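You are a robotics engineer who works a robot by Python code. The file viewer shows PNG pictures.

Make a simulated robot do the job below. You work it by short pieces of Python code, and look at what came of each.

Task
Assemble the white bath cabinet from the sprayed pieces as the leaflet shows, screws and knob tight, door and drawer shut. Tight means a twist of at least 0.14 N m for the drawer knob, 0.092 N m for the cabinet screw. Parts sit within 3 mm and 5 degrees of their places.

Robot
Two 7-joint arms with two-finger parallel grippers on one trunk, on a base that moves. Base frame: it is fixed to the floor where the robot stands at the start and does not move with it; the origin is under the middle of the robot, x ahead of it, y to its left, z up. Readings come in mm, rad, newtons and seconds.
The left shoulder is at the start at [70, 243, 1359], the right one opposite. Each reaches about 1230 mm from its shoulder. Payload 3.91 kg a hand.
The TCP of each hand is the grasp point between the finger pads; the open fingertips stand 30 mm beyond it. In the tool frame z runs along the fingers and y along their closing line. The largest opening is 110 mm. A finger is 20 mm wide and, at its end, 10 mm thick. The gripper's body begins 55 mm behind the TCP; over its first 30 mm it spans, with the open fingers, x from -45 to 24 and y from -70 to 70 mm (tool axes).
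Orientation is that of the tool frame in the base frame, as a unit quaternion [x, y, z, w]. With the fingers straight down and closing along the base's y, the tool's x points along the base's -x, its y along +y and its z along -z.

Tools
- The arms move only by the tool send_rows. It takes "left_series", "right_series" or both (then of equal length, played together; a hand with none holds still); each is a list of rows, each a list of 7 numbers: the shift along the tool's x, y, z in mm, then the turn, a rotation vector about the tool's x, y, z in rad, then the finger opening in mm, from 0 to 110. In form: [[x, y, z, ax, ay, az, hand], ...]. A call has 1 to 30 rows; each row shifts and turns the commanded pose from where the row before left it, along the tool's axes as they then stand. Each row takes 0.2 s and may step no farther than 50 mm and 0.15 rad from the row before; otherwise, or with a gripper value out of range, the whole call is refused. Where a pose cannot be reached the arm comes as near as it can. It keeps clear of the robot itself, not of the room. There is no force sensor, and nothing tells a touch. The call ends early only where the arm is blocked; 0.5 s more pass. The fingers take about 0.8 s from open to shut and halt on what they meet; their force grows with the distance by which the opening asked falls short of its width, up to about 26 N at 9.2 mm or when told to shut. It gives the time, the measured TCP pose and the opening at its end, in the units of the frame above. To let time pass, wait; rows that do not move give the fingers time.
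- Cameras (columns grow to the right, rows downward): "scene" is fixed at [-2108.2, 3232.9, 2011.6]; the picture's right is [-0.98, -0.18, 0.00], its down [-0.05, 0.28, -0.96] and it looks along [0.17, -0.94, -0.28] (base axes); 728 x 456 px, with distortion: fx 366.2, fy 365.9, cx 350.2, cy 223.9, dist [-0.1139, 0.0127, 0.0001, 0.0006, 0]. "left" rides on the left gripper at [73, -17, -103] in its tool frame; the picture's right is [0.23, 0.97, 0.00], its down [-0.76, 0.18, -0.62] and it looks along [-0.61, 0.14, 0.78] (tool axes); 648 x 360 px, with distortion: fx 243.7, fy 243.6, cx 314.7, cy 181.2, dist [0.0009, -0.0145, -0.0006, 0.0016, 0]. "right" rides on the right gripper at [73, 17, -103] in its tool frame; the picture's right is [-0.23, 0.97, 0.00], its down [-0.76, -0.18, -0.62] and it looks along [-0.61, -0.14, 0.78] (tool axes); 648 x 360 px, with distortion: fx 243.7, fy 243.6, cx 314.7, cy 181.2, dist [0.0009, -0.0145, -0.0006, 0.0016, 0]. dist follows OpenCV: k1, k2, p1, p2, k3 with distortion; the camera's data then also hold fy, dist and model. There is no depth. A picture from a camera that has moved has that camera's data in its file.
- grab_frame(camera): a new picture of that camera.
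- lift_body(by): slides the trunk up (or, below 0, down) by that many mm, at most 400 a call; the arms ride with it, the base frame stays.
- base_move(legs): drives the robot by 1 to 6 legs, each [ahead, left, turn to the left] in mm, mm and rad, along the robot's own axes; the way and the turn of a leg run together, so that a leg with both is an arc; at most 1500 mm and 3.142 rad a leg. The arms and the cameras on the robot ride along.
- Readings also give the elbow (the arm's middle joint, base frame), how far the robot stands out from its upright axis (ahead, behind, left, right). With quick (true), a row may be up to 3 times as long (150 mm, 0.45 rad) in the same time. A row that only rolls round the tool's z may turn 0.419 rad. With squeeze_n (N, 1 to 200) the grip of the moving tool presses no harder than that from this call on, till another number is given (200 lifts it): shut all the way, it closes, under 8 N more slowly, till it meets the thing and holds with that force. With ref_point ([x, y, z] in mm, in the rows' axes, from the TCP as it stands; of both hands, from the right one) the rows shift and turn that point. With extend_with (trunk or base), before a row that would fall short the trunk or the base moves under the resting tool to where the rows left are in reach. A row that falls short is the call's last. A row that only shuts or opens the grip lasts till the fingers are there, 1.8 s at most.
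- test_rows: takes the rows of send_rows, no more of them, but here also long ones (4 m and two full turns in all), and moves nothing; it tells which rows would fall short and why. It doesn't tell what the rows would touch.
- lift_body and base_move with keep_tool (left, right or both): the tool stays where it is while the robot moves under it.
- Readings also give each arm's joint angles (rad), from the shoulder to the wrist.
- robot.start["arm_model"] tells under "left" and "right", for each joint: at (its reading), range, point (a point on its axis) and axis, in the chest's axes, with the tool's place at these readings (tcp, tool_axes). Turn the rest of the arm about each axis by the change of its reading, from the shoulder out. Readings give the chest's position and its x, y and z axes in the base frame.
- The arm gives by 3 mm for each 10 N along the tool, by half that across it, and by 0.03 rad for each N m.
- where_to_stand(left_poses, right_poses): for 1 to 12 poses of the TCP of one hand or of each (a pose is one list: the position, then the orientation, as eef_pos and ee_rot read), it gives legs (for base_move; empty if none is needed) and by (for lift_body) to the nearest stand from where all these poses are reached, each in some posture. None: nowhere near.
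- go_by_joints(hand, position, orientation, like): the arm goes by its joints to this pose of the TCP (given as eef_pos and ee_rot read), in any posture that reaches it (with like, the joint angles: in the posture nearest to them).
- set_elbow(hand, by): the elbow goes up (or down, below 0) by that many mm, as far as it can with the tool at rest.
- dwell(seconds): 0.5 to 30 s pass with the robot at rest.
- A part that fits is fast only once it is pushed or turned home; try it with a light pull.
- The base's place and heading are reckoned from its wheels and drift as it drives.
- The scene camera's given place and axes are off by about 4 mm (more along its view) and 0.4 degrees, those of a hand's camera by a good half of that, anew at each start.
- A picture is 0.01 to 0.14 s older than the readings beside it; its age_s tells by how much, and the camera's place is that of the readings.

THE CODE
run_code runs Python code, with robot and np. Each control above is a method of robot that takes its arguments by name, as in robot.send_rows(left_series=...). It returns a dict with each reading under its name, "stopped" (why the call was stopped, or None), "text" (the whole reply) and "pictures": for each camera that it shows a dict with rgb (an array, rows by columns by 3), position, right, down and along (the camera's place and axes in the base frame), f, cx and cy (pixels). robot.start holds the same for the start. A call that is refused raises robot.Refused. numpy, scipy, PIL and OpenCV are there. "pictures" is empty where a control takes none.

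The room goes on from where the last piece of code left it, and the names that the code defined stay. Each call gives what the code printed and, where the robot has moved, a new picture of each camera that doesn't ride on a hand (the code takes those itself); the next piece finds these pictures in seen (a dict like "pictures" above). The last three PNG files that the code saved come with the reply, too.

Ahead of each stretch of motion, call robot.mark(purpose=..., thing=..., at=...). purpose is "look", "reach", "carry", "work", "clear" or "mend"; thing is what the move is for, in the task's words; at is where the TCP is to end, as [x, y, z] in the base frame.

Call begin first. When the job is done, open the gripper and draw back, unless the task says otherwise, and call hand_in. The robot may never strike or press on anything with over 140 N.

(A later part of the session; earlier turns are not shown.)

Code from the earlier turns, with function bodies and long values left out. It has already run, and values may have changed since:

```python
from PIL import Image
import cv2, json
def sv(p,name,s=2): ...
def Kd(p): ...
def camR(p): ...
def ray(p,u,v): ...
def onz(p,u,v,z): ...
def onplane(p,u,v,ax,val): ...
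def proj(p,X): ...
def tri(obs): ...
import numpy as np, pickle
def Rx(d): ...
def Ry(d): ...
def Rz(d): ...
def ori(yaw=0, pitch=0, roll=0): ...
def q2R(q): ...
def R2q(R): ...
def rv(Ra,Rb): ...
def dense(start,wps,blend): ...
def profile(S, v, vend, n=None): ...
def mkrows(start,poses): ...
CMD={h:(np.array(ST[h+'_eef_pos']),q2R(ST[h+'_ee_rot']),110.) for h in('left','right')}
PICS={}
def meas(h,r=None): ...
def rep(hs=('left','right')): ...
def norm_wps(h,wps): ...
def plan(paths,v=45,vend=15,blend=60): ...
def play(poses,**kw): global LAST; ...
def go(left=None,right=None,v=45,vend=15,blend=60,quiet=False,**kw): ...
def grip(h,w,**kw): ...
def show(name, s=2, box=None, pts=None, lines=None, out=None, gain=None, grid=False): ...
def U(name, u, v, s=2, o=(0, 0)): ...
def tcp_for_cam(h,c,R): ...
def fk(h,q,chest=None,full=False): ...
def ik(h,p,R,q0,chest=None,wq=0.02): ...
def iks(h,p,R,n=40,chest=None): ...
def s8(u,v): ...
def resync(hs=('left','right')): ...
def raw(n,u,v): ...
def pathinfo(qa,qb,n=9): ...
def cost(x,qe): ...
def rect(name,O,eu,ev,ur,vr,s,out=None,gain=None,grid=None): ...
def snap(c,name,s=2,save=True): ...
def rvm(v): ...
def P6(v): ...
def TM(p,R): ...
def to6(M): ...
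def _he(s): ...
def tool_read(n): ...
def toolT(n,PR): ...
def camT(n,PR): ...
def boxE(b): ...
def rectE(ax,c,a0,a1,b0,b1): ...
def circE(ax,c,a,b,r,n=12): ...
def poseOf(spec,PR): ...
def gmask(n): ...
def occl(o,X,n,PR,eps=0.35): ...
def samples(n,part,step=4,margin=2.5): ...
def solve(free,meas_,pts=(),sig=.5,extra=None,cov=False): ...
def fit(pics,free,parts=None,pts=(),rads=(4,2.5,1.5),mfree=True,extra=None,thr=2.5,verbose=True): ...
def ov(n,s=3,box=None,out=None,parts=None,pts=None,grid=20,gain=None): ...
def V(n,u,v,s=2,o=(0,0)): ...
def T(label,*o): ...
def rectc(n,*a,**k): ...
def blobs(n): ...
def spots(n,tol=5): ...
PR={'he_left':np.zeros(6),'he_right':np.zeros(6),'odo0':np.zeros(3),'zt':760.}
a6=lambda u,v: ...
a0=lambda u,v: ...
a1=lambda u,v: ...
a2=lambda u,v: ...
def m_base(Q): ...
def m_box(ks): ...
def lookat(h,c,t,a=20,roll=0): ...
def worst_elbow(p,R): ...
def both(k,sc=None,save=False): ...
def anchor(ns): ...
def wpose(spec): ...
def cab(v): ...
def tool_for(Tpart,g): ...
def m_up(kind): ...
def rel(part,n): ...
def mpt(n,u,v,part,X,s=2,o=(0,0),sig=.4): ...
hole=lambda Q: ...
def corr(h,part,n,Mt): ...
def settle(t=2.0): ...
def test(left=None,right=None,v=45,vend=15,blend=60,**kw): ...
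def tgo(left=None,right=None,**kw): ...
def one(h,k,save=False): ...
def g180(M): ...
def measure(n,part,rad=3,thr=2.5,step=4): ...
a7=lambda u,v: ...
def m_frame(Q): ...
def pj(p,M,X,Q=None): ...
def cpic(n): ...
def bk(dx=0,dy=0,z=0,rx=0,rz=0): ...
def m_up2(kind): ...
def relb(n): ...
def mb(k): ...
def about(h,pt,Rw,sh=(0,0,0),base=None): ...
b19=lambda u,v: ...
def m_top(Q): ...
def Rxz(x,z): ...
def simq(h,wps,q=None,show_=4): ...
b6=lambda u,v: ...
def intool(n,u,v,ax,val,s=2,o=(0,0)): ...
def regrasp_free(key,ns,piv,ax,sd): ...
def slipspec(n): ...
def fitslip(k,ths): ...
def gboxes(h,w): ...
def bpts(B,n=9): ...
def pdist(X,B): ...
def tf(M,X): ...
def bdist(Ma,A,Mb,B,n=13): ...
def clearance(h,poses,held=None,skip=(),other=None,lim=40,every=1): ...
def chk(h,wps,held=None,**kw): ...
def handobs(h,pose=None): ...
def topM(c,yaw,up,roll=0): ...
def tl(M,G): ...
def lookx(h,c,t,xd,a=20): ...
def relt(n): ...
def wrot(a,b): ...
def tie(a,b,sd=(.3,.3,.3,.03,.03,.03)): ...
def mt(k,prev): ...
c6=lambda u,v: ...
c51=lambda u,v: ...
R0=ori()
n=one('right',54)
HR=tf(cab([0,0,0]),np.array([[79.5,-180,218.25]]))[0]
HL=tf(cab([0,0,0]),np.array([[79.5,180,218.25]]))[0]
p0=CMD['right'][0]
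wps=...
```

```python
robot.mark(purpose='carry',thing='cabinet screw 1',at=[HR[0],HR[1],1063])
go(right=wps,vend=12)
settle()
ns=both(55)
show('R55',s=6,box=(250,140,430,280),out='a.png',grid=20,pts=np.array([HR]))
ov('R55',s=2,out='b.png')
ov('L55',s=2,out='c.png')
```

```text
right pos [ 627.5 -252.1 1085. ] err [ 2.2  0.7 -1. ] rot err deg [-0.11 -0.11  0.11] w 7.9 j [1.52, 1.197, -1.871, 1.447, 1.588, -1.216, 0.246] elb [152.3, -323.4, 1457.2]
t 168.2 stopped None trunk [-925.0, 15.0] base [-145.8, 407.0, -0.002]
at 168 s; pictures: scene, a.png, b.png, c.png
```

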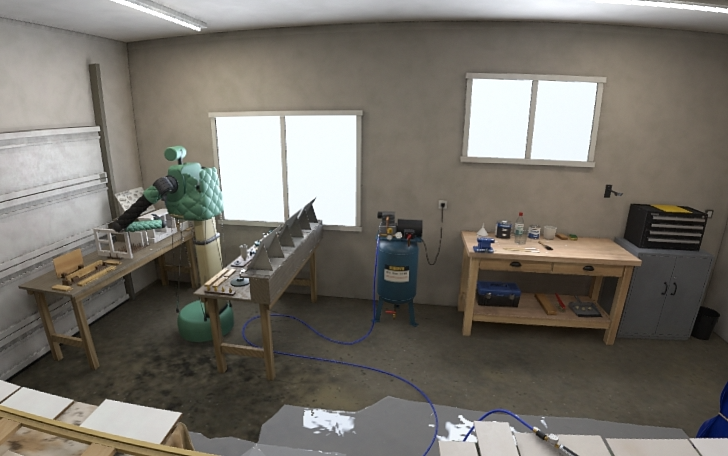

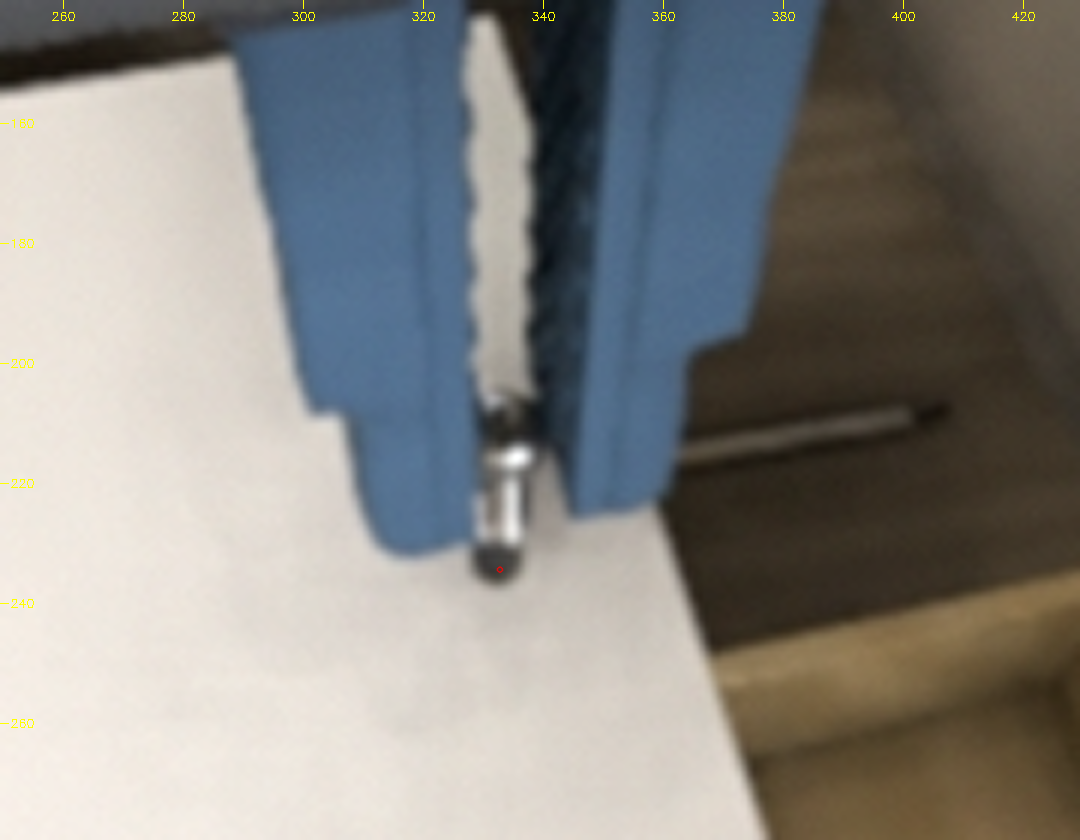

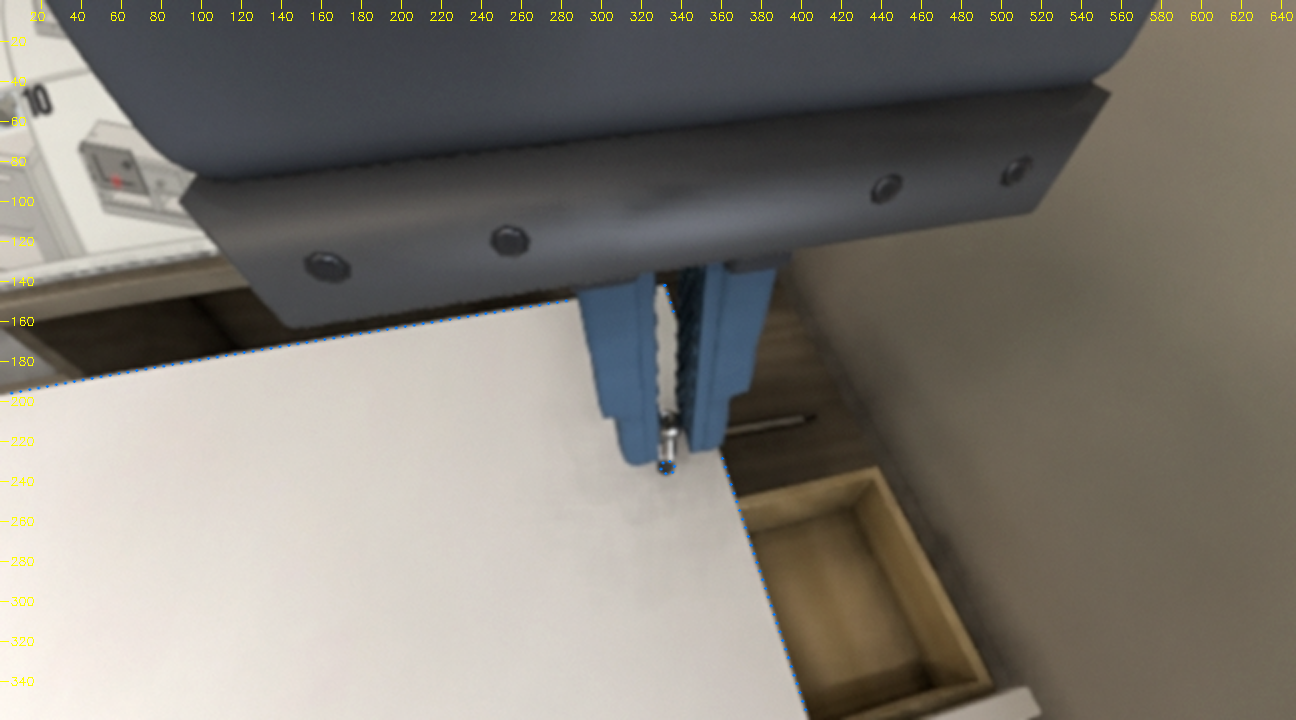

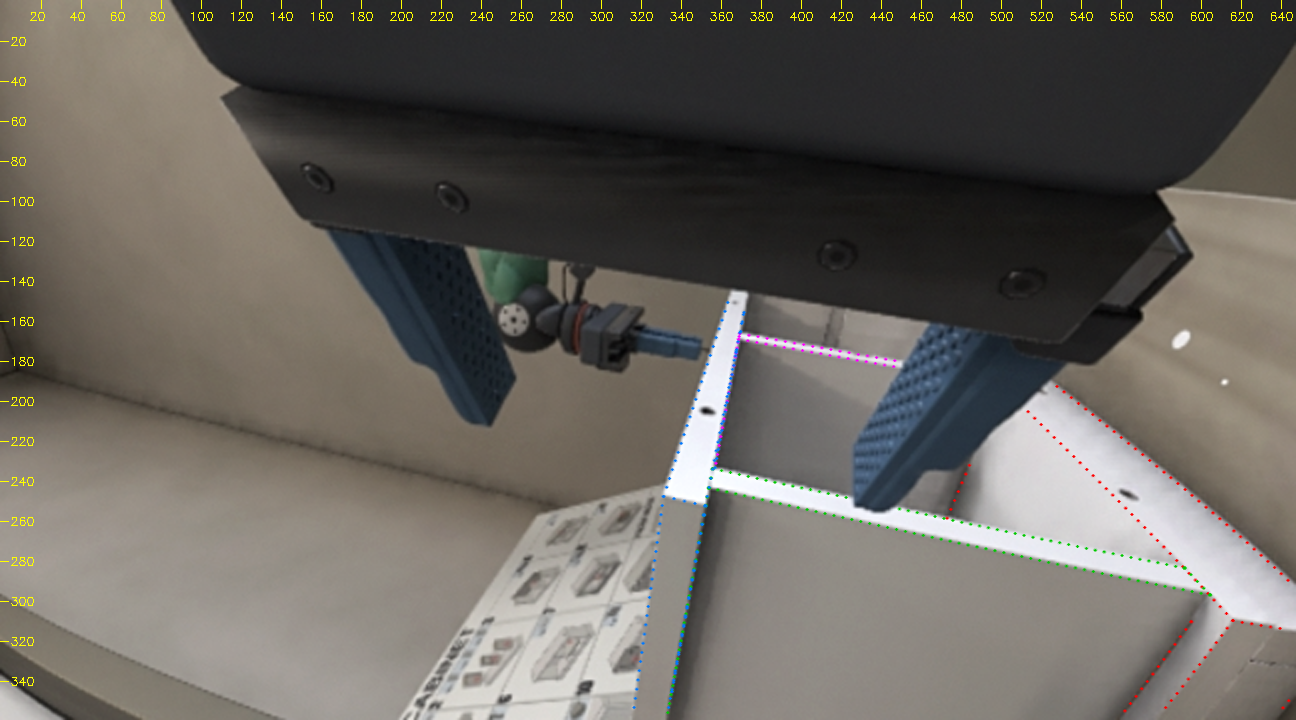

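```python
fit(ns,{},parts=['top','LS','DV','RS','base'])
anchor(['R55'])
show('R55',s=20,box=(310,195,360,245),out='a.png',grid=5)
ov('L55',s=16,box=(320,150,380,200),out='b.png',grid=5,pts=np.array([HR]))
```

```text
L55 base:107/0.20 LS:151/0.11 DV:59/0.20 RS:4/0.18 top:146/0.20 pts [0.2, 0.1] m [ 0.2  -0.25  1.18 -0.04 -0.12  0.03]
R55 top:116/0.07 pts [] m [-0.11 -0.4   0.6  -0.03 -0.01  0.05]
right true-cmd [ 0.29  0.01 -0.07] [-0.03 -0.1   0.05]
at 168 s; pictures: a.png, b.png
```

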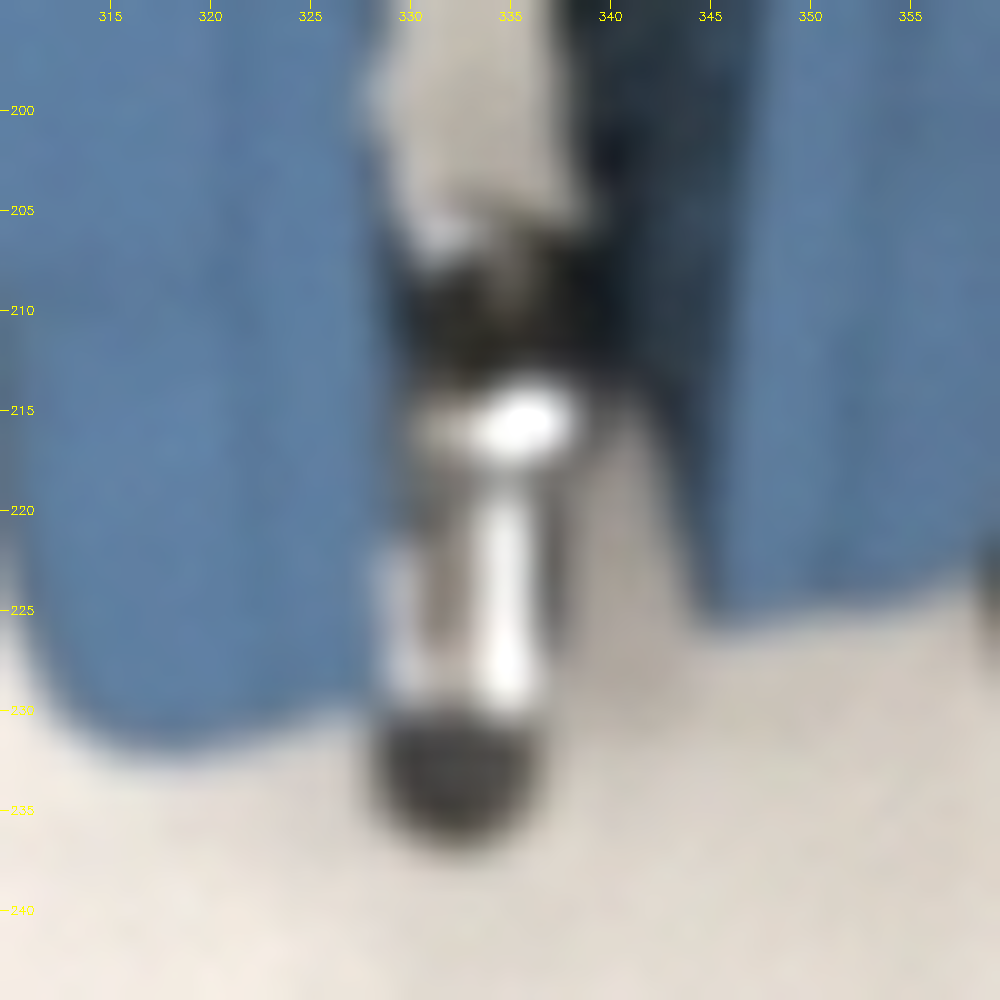

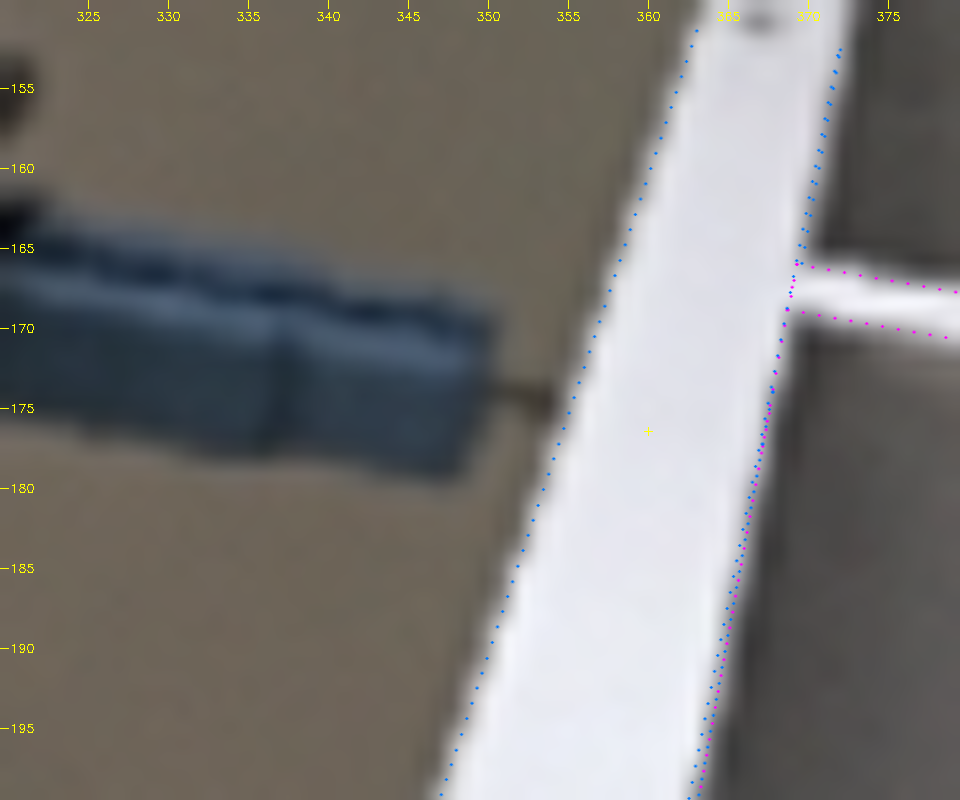

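```python
def tproj(n,X):
    # tool-frame points -> turned-picture pixel coordinates
    M=toolT(n,PR); p,_,_=V(n,0,0); uv=proj(p,tf(M,np.atleast_2d(np.array(X,float)))); return np.array([647,359])-uv
def wproj(n,X):
    p,_,_=V(n,0,0); return np.array([647,359])-proj(p,np.atleast_2d(np.array(X,float)))
for z in (21,22,25,30,38,40,42,44,46,50,53.7):
    print(z,tproj('R55',[[0,0,z],[2.2,0,z],[-4,0,z],[4,0,z]]).round(1).tolist())
print(wproj('R55',HR),wproj('L55',tf(toolT('R55',PR),np.array([[0,0,30.],[0,0,36],[2,0,36]]))))
def rgpx(u,v,s,box): return (box[0]+(u+.5)/s-.5, box[1]+(v+.5)/s-.5)
print(rgpx(455,755,20,(310,195)),rgpx(490,400,20,(310,195)),rgpx(520,397,16,(320,150)))
```

```text
21 [[332.4, 207.6], [333.2, 210.7], [330.9, 202.0], [333.9, 213.3]]
22 [[332.4, 208.4], [333.2, 211.5], [330.9, 202.9], [333.9, 214.1]]
25 [[332.4, 211.0], [333.2, 214.1], [330.9, 205.6], [333.9, 216.7]]
30 [[332.4, 215.2], [333.2, 218.2], [330.9, 209.8], [333.8, 220.7]]
38 [[332.3, 221.4], [333.1, 224.3], [331.0, 216.1], [333.8, 226.8]]
40 [[332.3, 222.8], [333.1, 225.8], [331.0, 217.6], [333.8, 228.2]]
42 [[332.3, 224.3], [333.1, 227.2], [331.0, 219.1], [333.7, 229.7]]
44 [[332.3, 225.7], [333.1, 228.6], [331.0, 220.5], [333.7, 231.0]]
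46 [[332.3, 227.1], [333.1, 230.0], [331.0, 221.9], [333.7, 232.4]]
50 [[332.3, 229.8], [333.1, 232.7], [331.0, 224.7], [333.7, 235.0]]
53.7 [[332.3, 232.2], [333.1, 235.0], [331.1, 227.2], [333.7, 237.4]]
[[332.432 232.667]] [[350.241 174.816]
 [352.712 175.264]
 [352.834 174.491]]
(332.275, 232.275) (334.025, 214.525) (352.03125, 174.34375)
at 168 s; pictures: none, as the robot has not moved
```

```python
def tlines(n,L,s,box,out,gain=None,wl=None):
    p=PICS[n]; a=np.ascontiguousarray(p['rgb'][::-1,::-1][box[1]:box[3],box[0]:box[2]])
    g=gain or min(2.5,245/max(np.percentile(a,99.5),1)); a=np.clip(a*float(g),0,255).astype(np.uint8)
    a=cv2.resize(a,None,fx=s,fy=s,interpolation=cv2.INTER_CUBIC)
    for LL,fn,col in ((L,tproj,(255,0,0)),(wl or [],wproj,(0,200,0))):
        for X in LL:
            uv=(fn(n,X)-np.array(box[:2])+.5)*s-.5
            cv2.polylines(a,[np.round(uv*16).astype(np.int32)],False,col,1,cv2.LINE_AA,4)
    Image.fromarray(a).save(out)
def circ(c,r,u=(1,0,0),v=(0,1,0),n=33):
    t=np.linspace(0,2*np.pi,n)[:,None]; return np.array(c,float)+r*(np.cos(t)*np.array(u,float)+np.sin(t)*np.array(v,float))
def screwL(x,y,zt=22,L=22,r=2.2,hh=3):
    return [circ((x,y,zt),4),circ((x,y,zt+hh),4),circ((x,y,zt+L),r),np.array([[x+.4,y+r,zt+hh],[x+.4,y+r,zt+L]]),np.array([[x-.4,y-r,zt+hh],[x-.4,y-r,zt+L]])]
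F=[np.array([[x,y,-30],[x,y,30.]]) for x in(-10,10) for y in(-4,4)]
tlines('R55',F+screwL(0,0),16,(305,185,365,245),'a.png',wl=[circ(HR,2.5)])
a=PICS['R55']['rgb'][::-1,::-1].astype(float).mean(2)
np.set_printoptions(linewidth=200)
print(np.arange(326,344)); 
for v in range(202,239,1): print(v,a[v,326:344].round().astype(int))
```

```text
[326 327 328 329 330 331 332 333 334 335 336 337 338 339 340 341 342 343]
202 [ 88  86  86 103 126 129 124 122 121 121 117 100  66  36  23  27  34  40]
203 [ 89  85  80 101 126 131 123 120 119 120 118 106  75  40  25  29  36  41]
204 [ 89  86  81  97 123 125 115 107 106 109 113 107  82  51  34  32  38  43]
205 [ 89  87  80  89 115 125 115 101  92  89  92  93  81  56  37  31  37  44]
206 [ 90  88  77  75 100 127 127 109  91  75  64  61  58  45  34  30  39  46]
207 [ 90  86  74  64  81 107 104  87  79  69  53  37  32  28  25  30  38  45]
208 [91 87 74 58 61 75 65 53 59 64 51 35 22 20 23 30 39 44]
209 [90 88 75 56 45 47 40 36 49 56 47 32 23 19 22 30 38 42]
210 [90 88 75 56 39 36 33 32 42 46 39 30 24 22 21 29 38 43]
211 [89 89 79 58 41 34 34 33 33 36 33 30 26 22 23 30 37 41]
212 [90 89 79 64 47 39 35 31 30 34 37 33 29 25 26 32 39 42]
213 [90 89 82 69 55 48 44 36 41 54 63 55 45 36 34 36 37 41]
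214 [ 90  88  83  72  62  62  63  61  79 109 122 108  78  53  45  46  40  37]
215 [ 90  87  83  74  73  85  95 107 136 170 183 159 112  68  60  62  49  38]
216 [ 90  88  82  76  83 102 118 138 170 196 197 168 117  75  71  77  61  45]
217 [ 91  88  82  77  81  93 104 124 150 166 155 129  96  77  84  90  74  53]
218 [ 90  89  84  79  77  80  86  97 114 122 107  90  83  86  95  96  83  63]
219 [ 90  89  84  80  76  76  80  90 110 119  98  80  86  95 102 102  90  70]
220 [ 89  90  84  79  73  72  80 100 133 143 111  77  85 100 105 104  96  76]
221 [ 90  88  89  85  79  74  86 111 148 162 120  75  84 101 108 108 100  83]
222 [ 89  91  95 102  99  88  93 114 154 168 125  74  86 104 108 108 105  92]
223 [ 90  92 103 115 115  95  92 115 153 168 124  74  87 106 111 110 110 100]
224 [ 90  91 102 120 122  97  93 115 153 169 124  77  90 108 114 113 115 106]
225 [ 90  91 100 118 121  97  95 119 157 170 128  81  91 110 115 116 115 111]
226 [ 89  89  96 115 123 100 101 124 161 175 133  91  97 111 116 118 119 117]
227 [ 89  88  95 119 132 116 115 132 167 182 145 103 104 114 118 119 120 121]
228 [ 89  87  95 121 138 128 124 136 168 184 153 119 113 117 118 118 120 122]
229 [ 91  90  92 109 124 118 113 122 154 170 147 122 120 121 120 121 121 125]
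230 [107 105  94  89  93  90  84  94 119 134 122 117 123 125 125 124 126 127]
231 [126 121  99  73  62  61  60  63  77  88  94 111 124 128 129 128 128 132]
232 [140 129  99  63  48  48  49  52  55  61  81 111 129 136 135 135 137 138]
233 [145 134 102  65  47  48  51  52  55  59  81 116 135 140 139 140 141 143]
234 [146 136 108  75  52  46  48  50  55  66  91 123 140 144 142 141 143 146]
235 [148 140 118  91  64  50  46  50  60  79 106 132 145 146 144 145 146 147]
236 [148 145 135 116  92  75  64  66  81 103 127 143 149 148 146 147 148 148]
237 [149 149 146 141 127 112 102 104 116 132 144 149 152 150 149 149 150 150]
238 [153 154 152 151 146 141 137 136 141 145 151 152 152 151 150 151 152 153]
at 168 s; pictures: a.png
```

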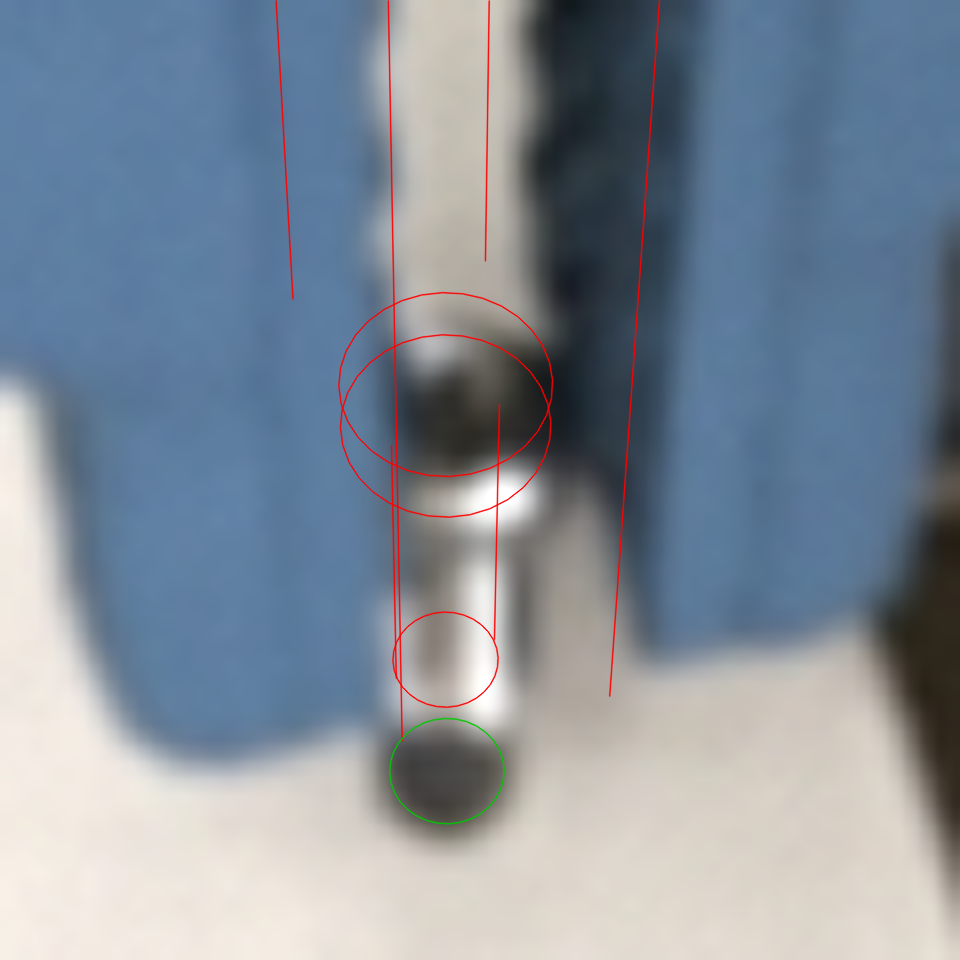

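```python
print(tproj('R55',[[1,-.85,38],[1,.85,38]]))
sx,sy=1.0,-0.85
if tproj('R55',[[1,-.85,38]])[0,0]<333: sy=.85
tipT=np.array([sx,sy,44.3])
pt=HR+[0,0,2.0]-R0@tipT; print(pt)
go(right=[(pt,R0,0)],v=8,vend=5)
settle()
ns=both(56)
fit(ns,{},parts=['top','LS','DV','RS','base'])
anchor(['R56'])
print(tf(toolT('R56',PR),tipT[None])-HR)
tlines('R56',screwL(sx,sy,r=2.4,L=22.3),16,(305,185,365,245),'a.png',wl=[circ(HR,2.7)])
show('R56',s=16,box=(305,185,365,245),out='b.png')
```

```text
[[333.978 222.44 ]
 [331.421 222.977]]
[ 626.305 -251.951 1078.601]
right pos [ 627.2 -252.2 1080. ] err [ 0.9 -0.2  1.4] rot err deg [-0.11 -0.11  0.11] w 7.9 j [1.511, 1.192, -1.869, 1.443, 1.587, -1.21, 0.248] elb [153.8, -325.9, 1450.2]
t 169.0 stopped None trunk [-925.0, 15.0] base [-145.8, 407.0, -0.002]
L56 base:111/0.22 LS:150/0.10 DV:59/0.20 RS:4/0.19 top:144/0.22 pts [0.2, 0.1] m [ 0.29 -0.29  1.09 -0.05 -0.13  0.03]
R56 top:72/0.12 pts [] m [ 0.09 -0.33  0.62 -0.01  0.02 -0.02]
right true-cmd [-0.21  0.36  0.84] [-0.11 -0.07  0.07]
[[-0.154  0.276  2.837]]
at 169 s; pictures: scene, a.png, b.png
```

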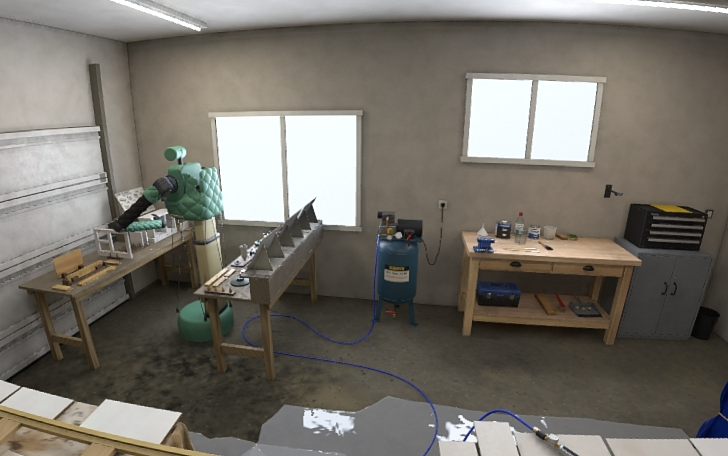

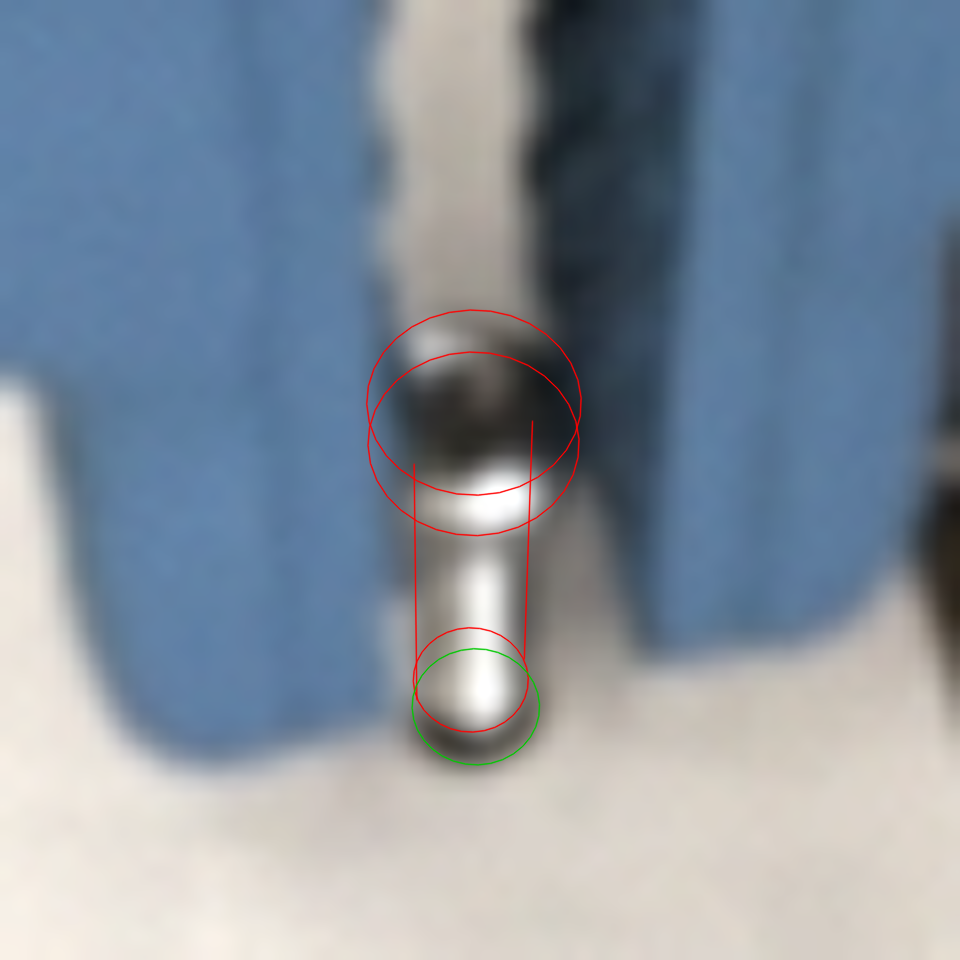

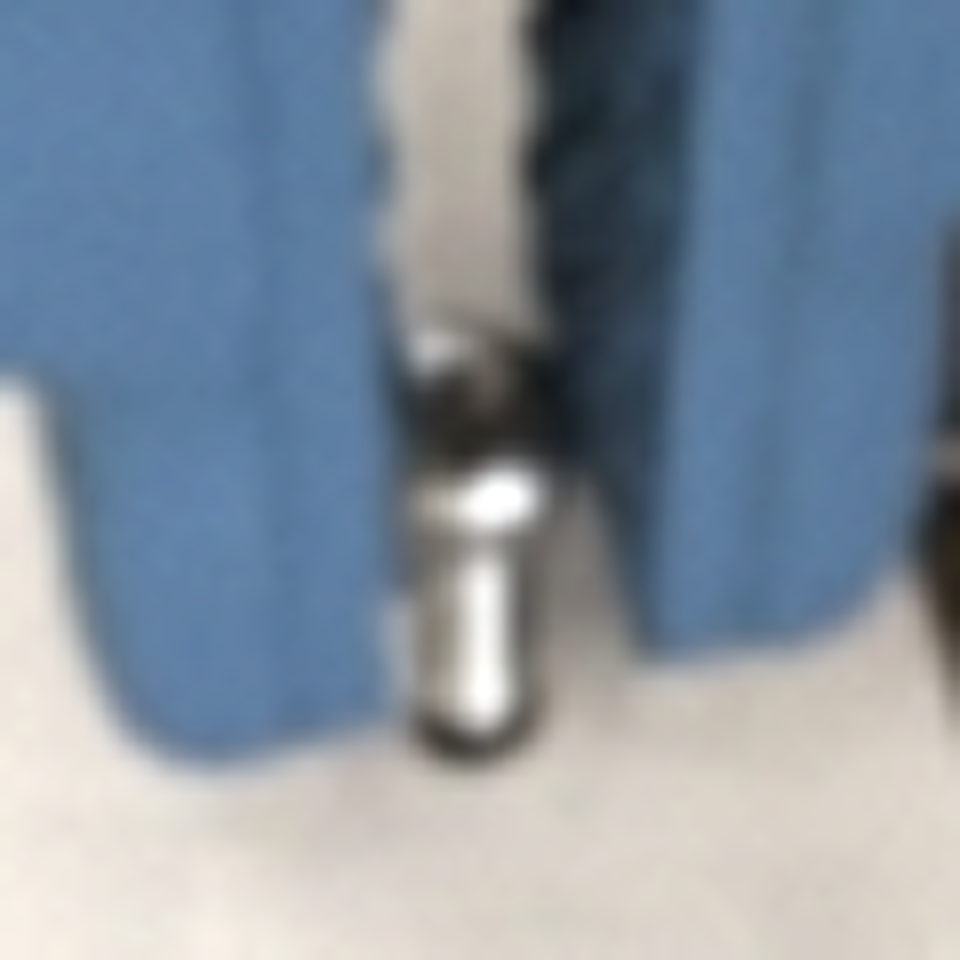

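```python
pt=HR+[0,0,-9.0]-R0@tipT
go(right=[(pt,CMD['right'][1],0)],v=5,vend=4)
settle()
n=one('right',57)
fit([n],{},parts=['top'])
print(tf(toolT('R57',PR),tipT[None])-HR)
tlines('R57',screwL(sx,sy,r=2.4,L=22.3),16,(305,185,365,245),'a.png',wl=[circ(HR,2.7)])
show('R57',s=16,box=(305,185,365,245),out='b.png')
```

```text
right pos [ 627.6 -252.1 1067.7] err [ 1.3 -0.1  0.1] rot err deg [-0.   -0.04  0.04] w 7.9 j [1.485, 1.183, -1.871, 1.429, 1.583, -1.183, 0.246] elb [156.7, -322.6, 1453.1]
t 171.2 stopped None trunk [-925.0, 15.0] base [-145.8, 407.0, -0.002]
R57 top:69/0.12 pts [] m [ 0.27  0.07  0.2   0.05  0.06 -0.09]
[[ 0.116  0.673 -8.601]]
at 171 s; pictures: scene, a.png, b.png
```

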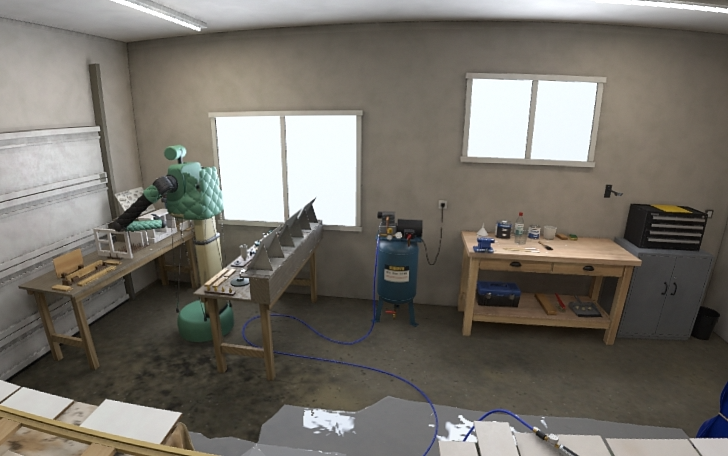

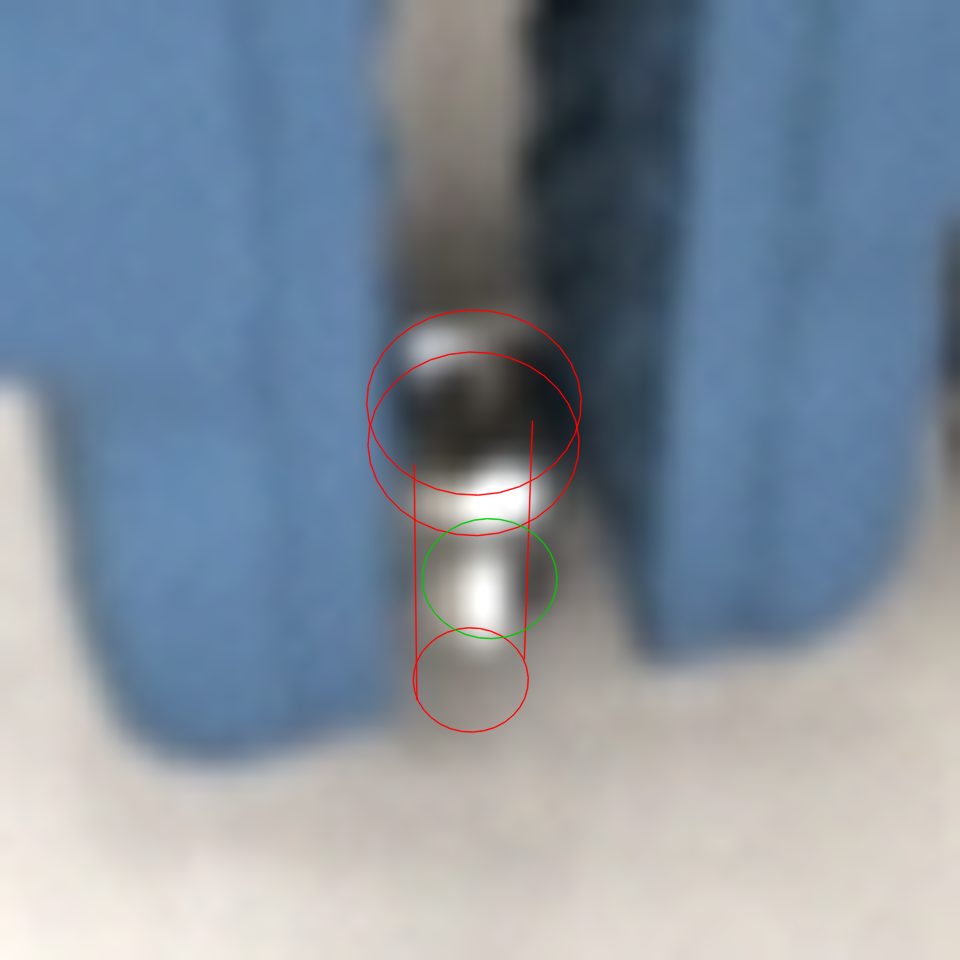

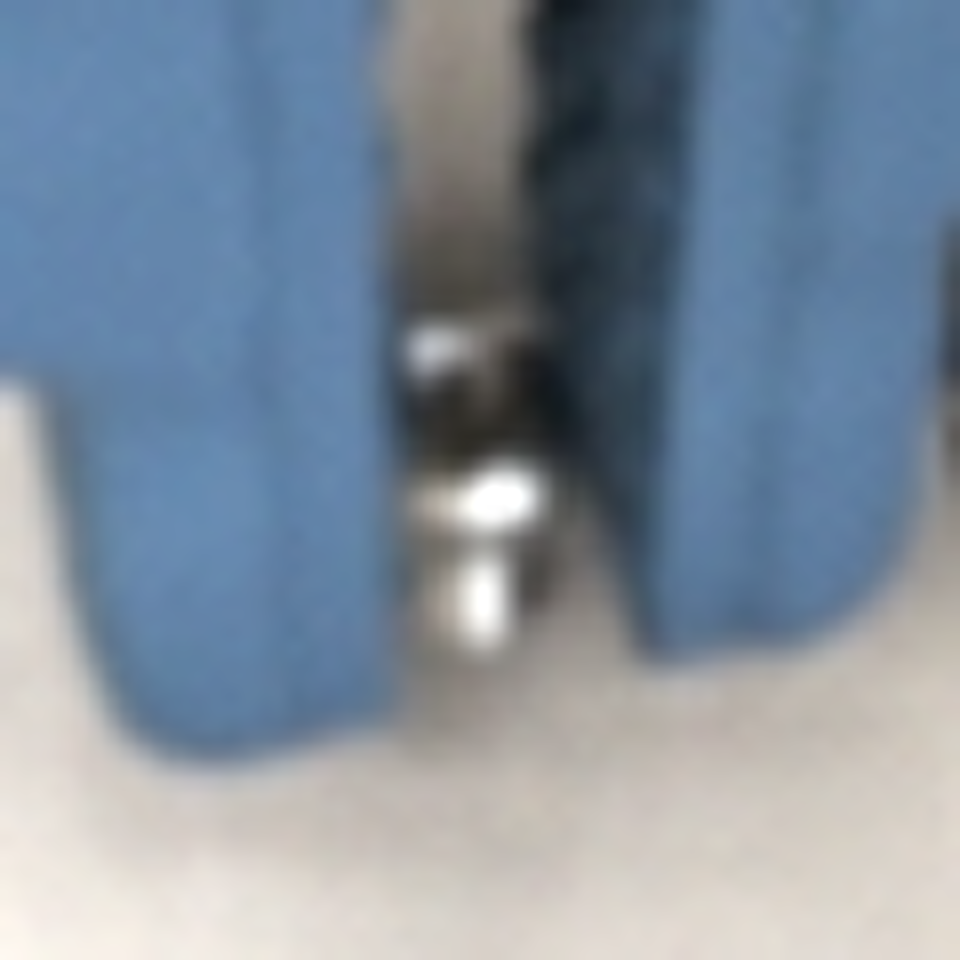

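```python
c=CMD['right']
go(right=[(c[0]+[0,-.3,-3.8],c[1],0)],v=4,vend=4)
settle(1.5)
n=one('right',58)
robot.mark(purpose='clear',thing='cabinet screw 1',at=CMD['right'][0].tolist())
grip('right',20)
settle(1.5)
n=one('right',59)
fit(['R58','R59'],{},parts=['top'])
for n in('R58','R59'): print(tf(toolT(n,PR),tipT[None])-HR)
tlines('R58',screwL(sx,sy,r=2.4,L=22.3),16,(305,185,365,245),'a.png',wl=[circ(HR,2.7)])
tlines('R59',[],16,(305,185,365,245),'b.png',wl=[circ(HR,2.7),circ(HR+[0,0,10],4)])
show('R59',s=16,box=(305,185,365,245),out='c.png')
```

```text
right pos [ 627.9 -251.7 1065. ] err [1.6 0.6 1.2] rot err deg [-0.   -0.04  0.04] w 7.9 j [1.482, 1.18, -1.869, 1.422, 1.585, -1.182, 0.243] elb [157.5, -320.1, 1450.3]
t 172.0 stopped None trunk [-925.0, 15.0] base [-145.8, 407.0, -0.002]
right pos [ 627.8 -251.6 1064.8] err [1.5 0.7 1. ] rot err deg [ 0.11  0.07 -0.53] w 19.8 j [1.48, 1.18, -1.868, 1.422, 1.587, -1.182, 0.251] elb [157.5, -320.1, 1450.3]
t 172.6 stopped None trunk [-925.0, 15.0] base [-145.8, 407.0, -0.002]
R58 top:67/0.06 pts [] m [ 0.54 -0.06  0.42 -0.01  0.    0.01]
R59 top:73/0.08 pts [] m [ 1.09 -0.11  0.07 -0.05  0.01 -0.  ]
[[ -0.079  -0.286 -11.251]]
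[[ -1.468   0.113 -10.449]]
at 173 s; pictures: scene, a.png, b.png, c.png
```

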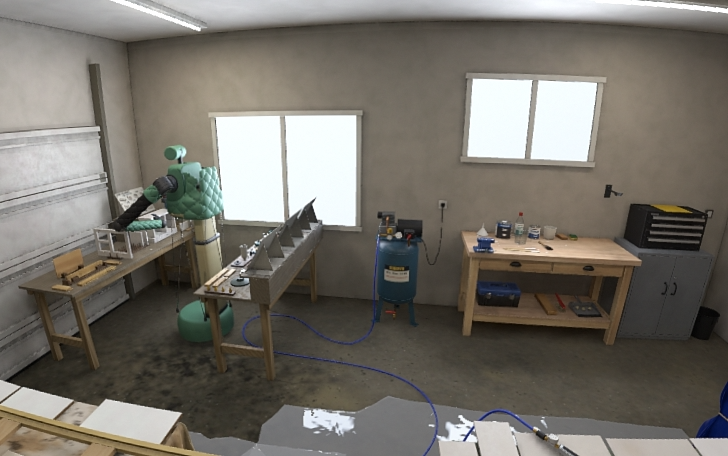

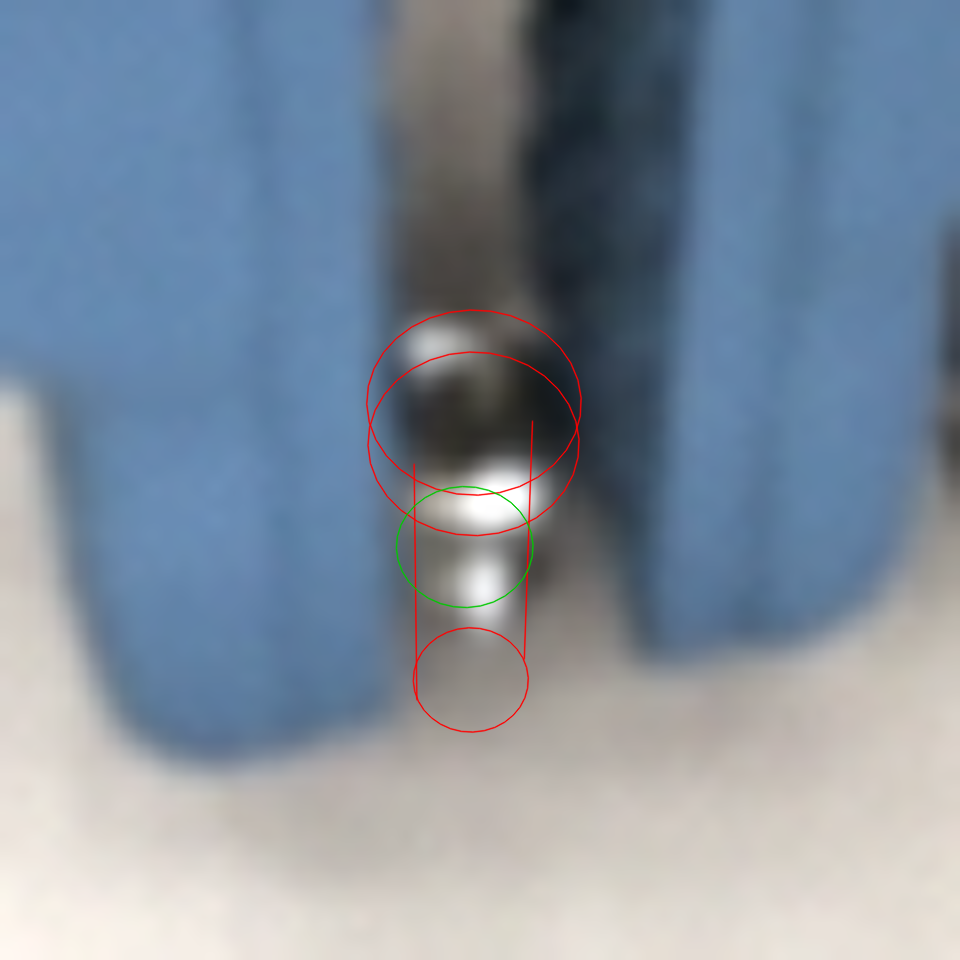

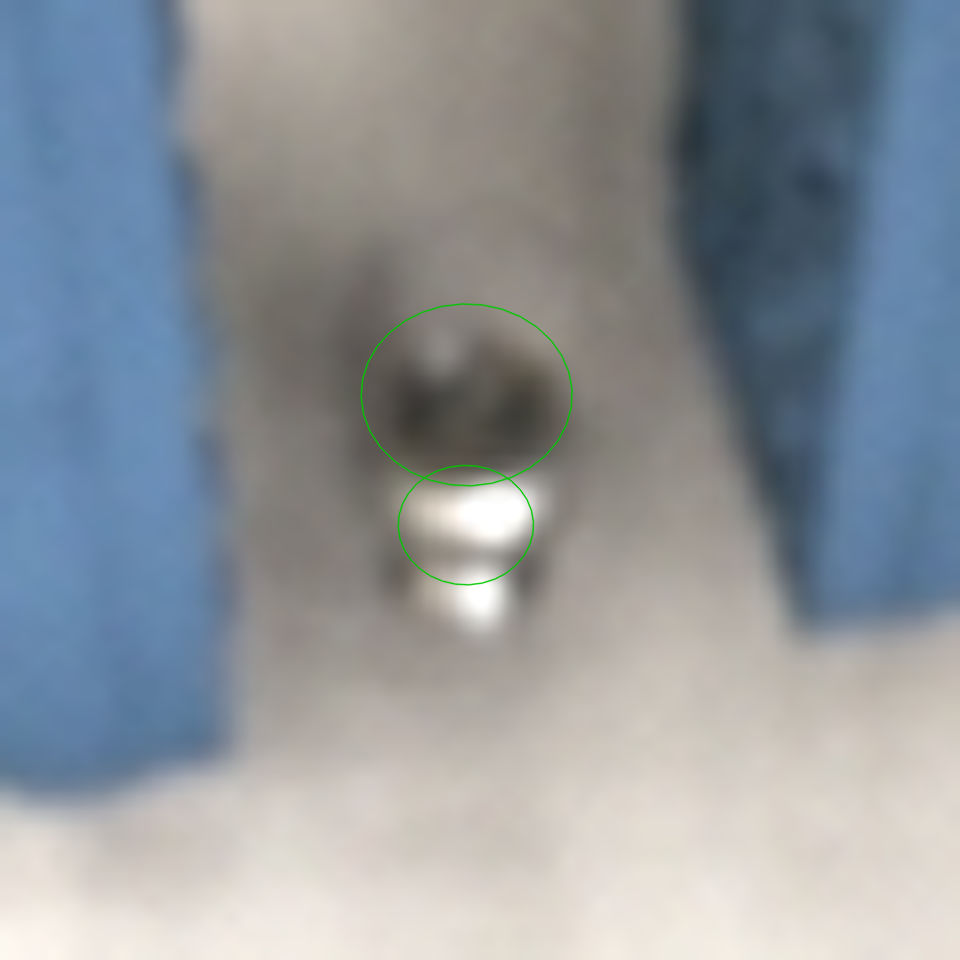

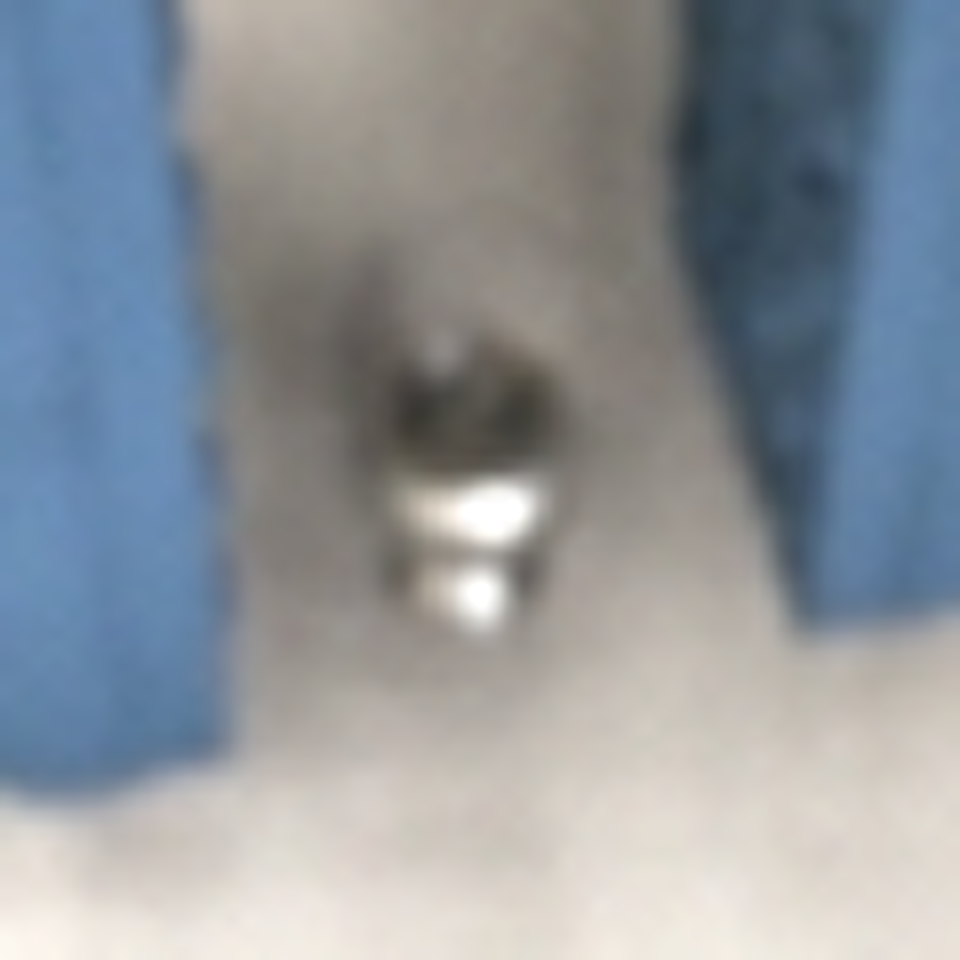

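```python
c=CMD['right']
S2=np.array([454.9,-381.4,806.5])
wps=[(c[0]+[0,0,25],R0,20),(np.array([560,-290,1112.]),R0,20),(np.array([480,-345,1085.]),R0,20),(np.array([456,-372,900.]),R0,20),(S2+[0,0,40],R0,20),(S2+[0,0,12],R0,20)]
for w in wps: print(worst_elbow(w[0],R0))
chk('right',wps,other=handobs('left'))
simq('right',wps,show_=2)
print(test(right=wps))
```

```text
(-331, 839)
(-360, 799)
(-378, 778)
(-361, 847)
(-350, 879)
(-342, 893)
right 13 {('fingers', 'table'): (np.float64(27.5), 12), ('fingers', 'holder'): (np.float64(14.0), 12), ('body', 'drawer'): (np.float64(32.5), 12), ('fingers', 'top'): (np.float64(18.2), 0), ('fingers', 'RS'): (np.float64(29.9), 0)}
0 [ 626. -252. 1080.] [ 1.49  1.17 -1.87  1.41  1.59 -1.2   0.24] 0.0 [ 164. -329. 1449.]
2 [ 568. -286. 1106.] [ 1.52  1.3  -1.86  1.52  1.57 -1.24  0.23] 0.0 [ 100. -356. 1460.]
4 [ 501. -331. 1089.] [ 1.51  1.42 -1.88  1.59  1.55 -1.2   0.17] 0.0 [  37. -374. 1460.]
6 [ 471. -355. 1018.] [ 1.43  1.42 -1.93  1.54  1.55 -1.07  0.13] 0.0 [  33. -374. 1449.]
8 [ 461. -367.  936.] [ 1.32  1.36 -1.98  1.44  1.59 -0.92  0.09] 0.0 [  61. -366. 1428.]
10 [ 455. -380.  856.] [ 1.2   1.27 -2.    1.3   1.67 -0.79  0.02] 0.0 [  97. -350. 1394.]
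12 [ 455. -381.  818.] [ 1.14  1.21 -2.    1.23  1.72 -0.74 -0.02] 0.0 [ 115. -340. 1373.]
True
at 173 s; pictures: scene
```

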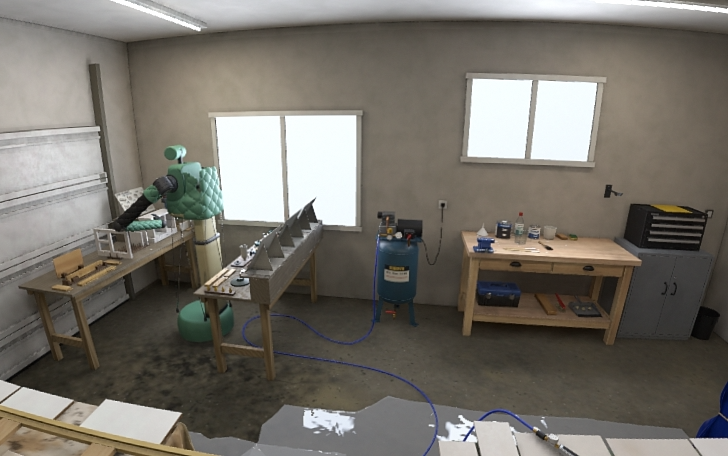

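```python
robot.mark(purpose='reach',thing='cabinet screw 2',at=S2.tolist())
go(right=wps,vend=12)
settle()
n=one('right',60)
fit([n],{},parts=['holder','base'])
anchor([n])
tlines(n,[],8,(270,160,420,270),'a.png',wl=[circ([454.8,-382.2,784.5],4),circ([454.8,-337.2,774.5],2.7),circ([454.8,-382.2,774.5],2.7)])
ov(n,s=2,out='b.png')
```

```text
right pos [ 454.7 -383.3  819.2] err [-0.2 -1.9  0.7] rot err deg [-0.11  0.23 -0.46] w 19.8 j [1.176, 1.237, -2.026, 1.26, 1.716, -0.74, -0.003] elb [106.3, -331.7, 1382.3]
t 175.6 stopped None trunk [-925.0, 15.0] base [-145.9, 407.0, -0.002]
R60 base:52/0.43 holder:128/0.22 pts [0.3, 0.3, 0.4] m [-1.2   1.09  1.14 -0.13 -0.15  0.05]
right true-cmd [-0.34  0.17  1.64] [ 0.03  0.2  -0.39]
at 176 s; pictures: scene, a.png, b.png
```

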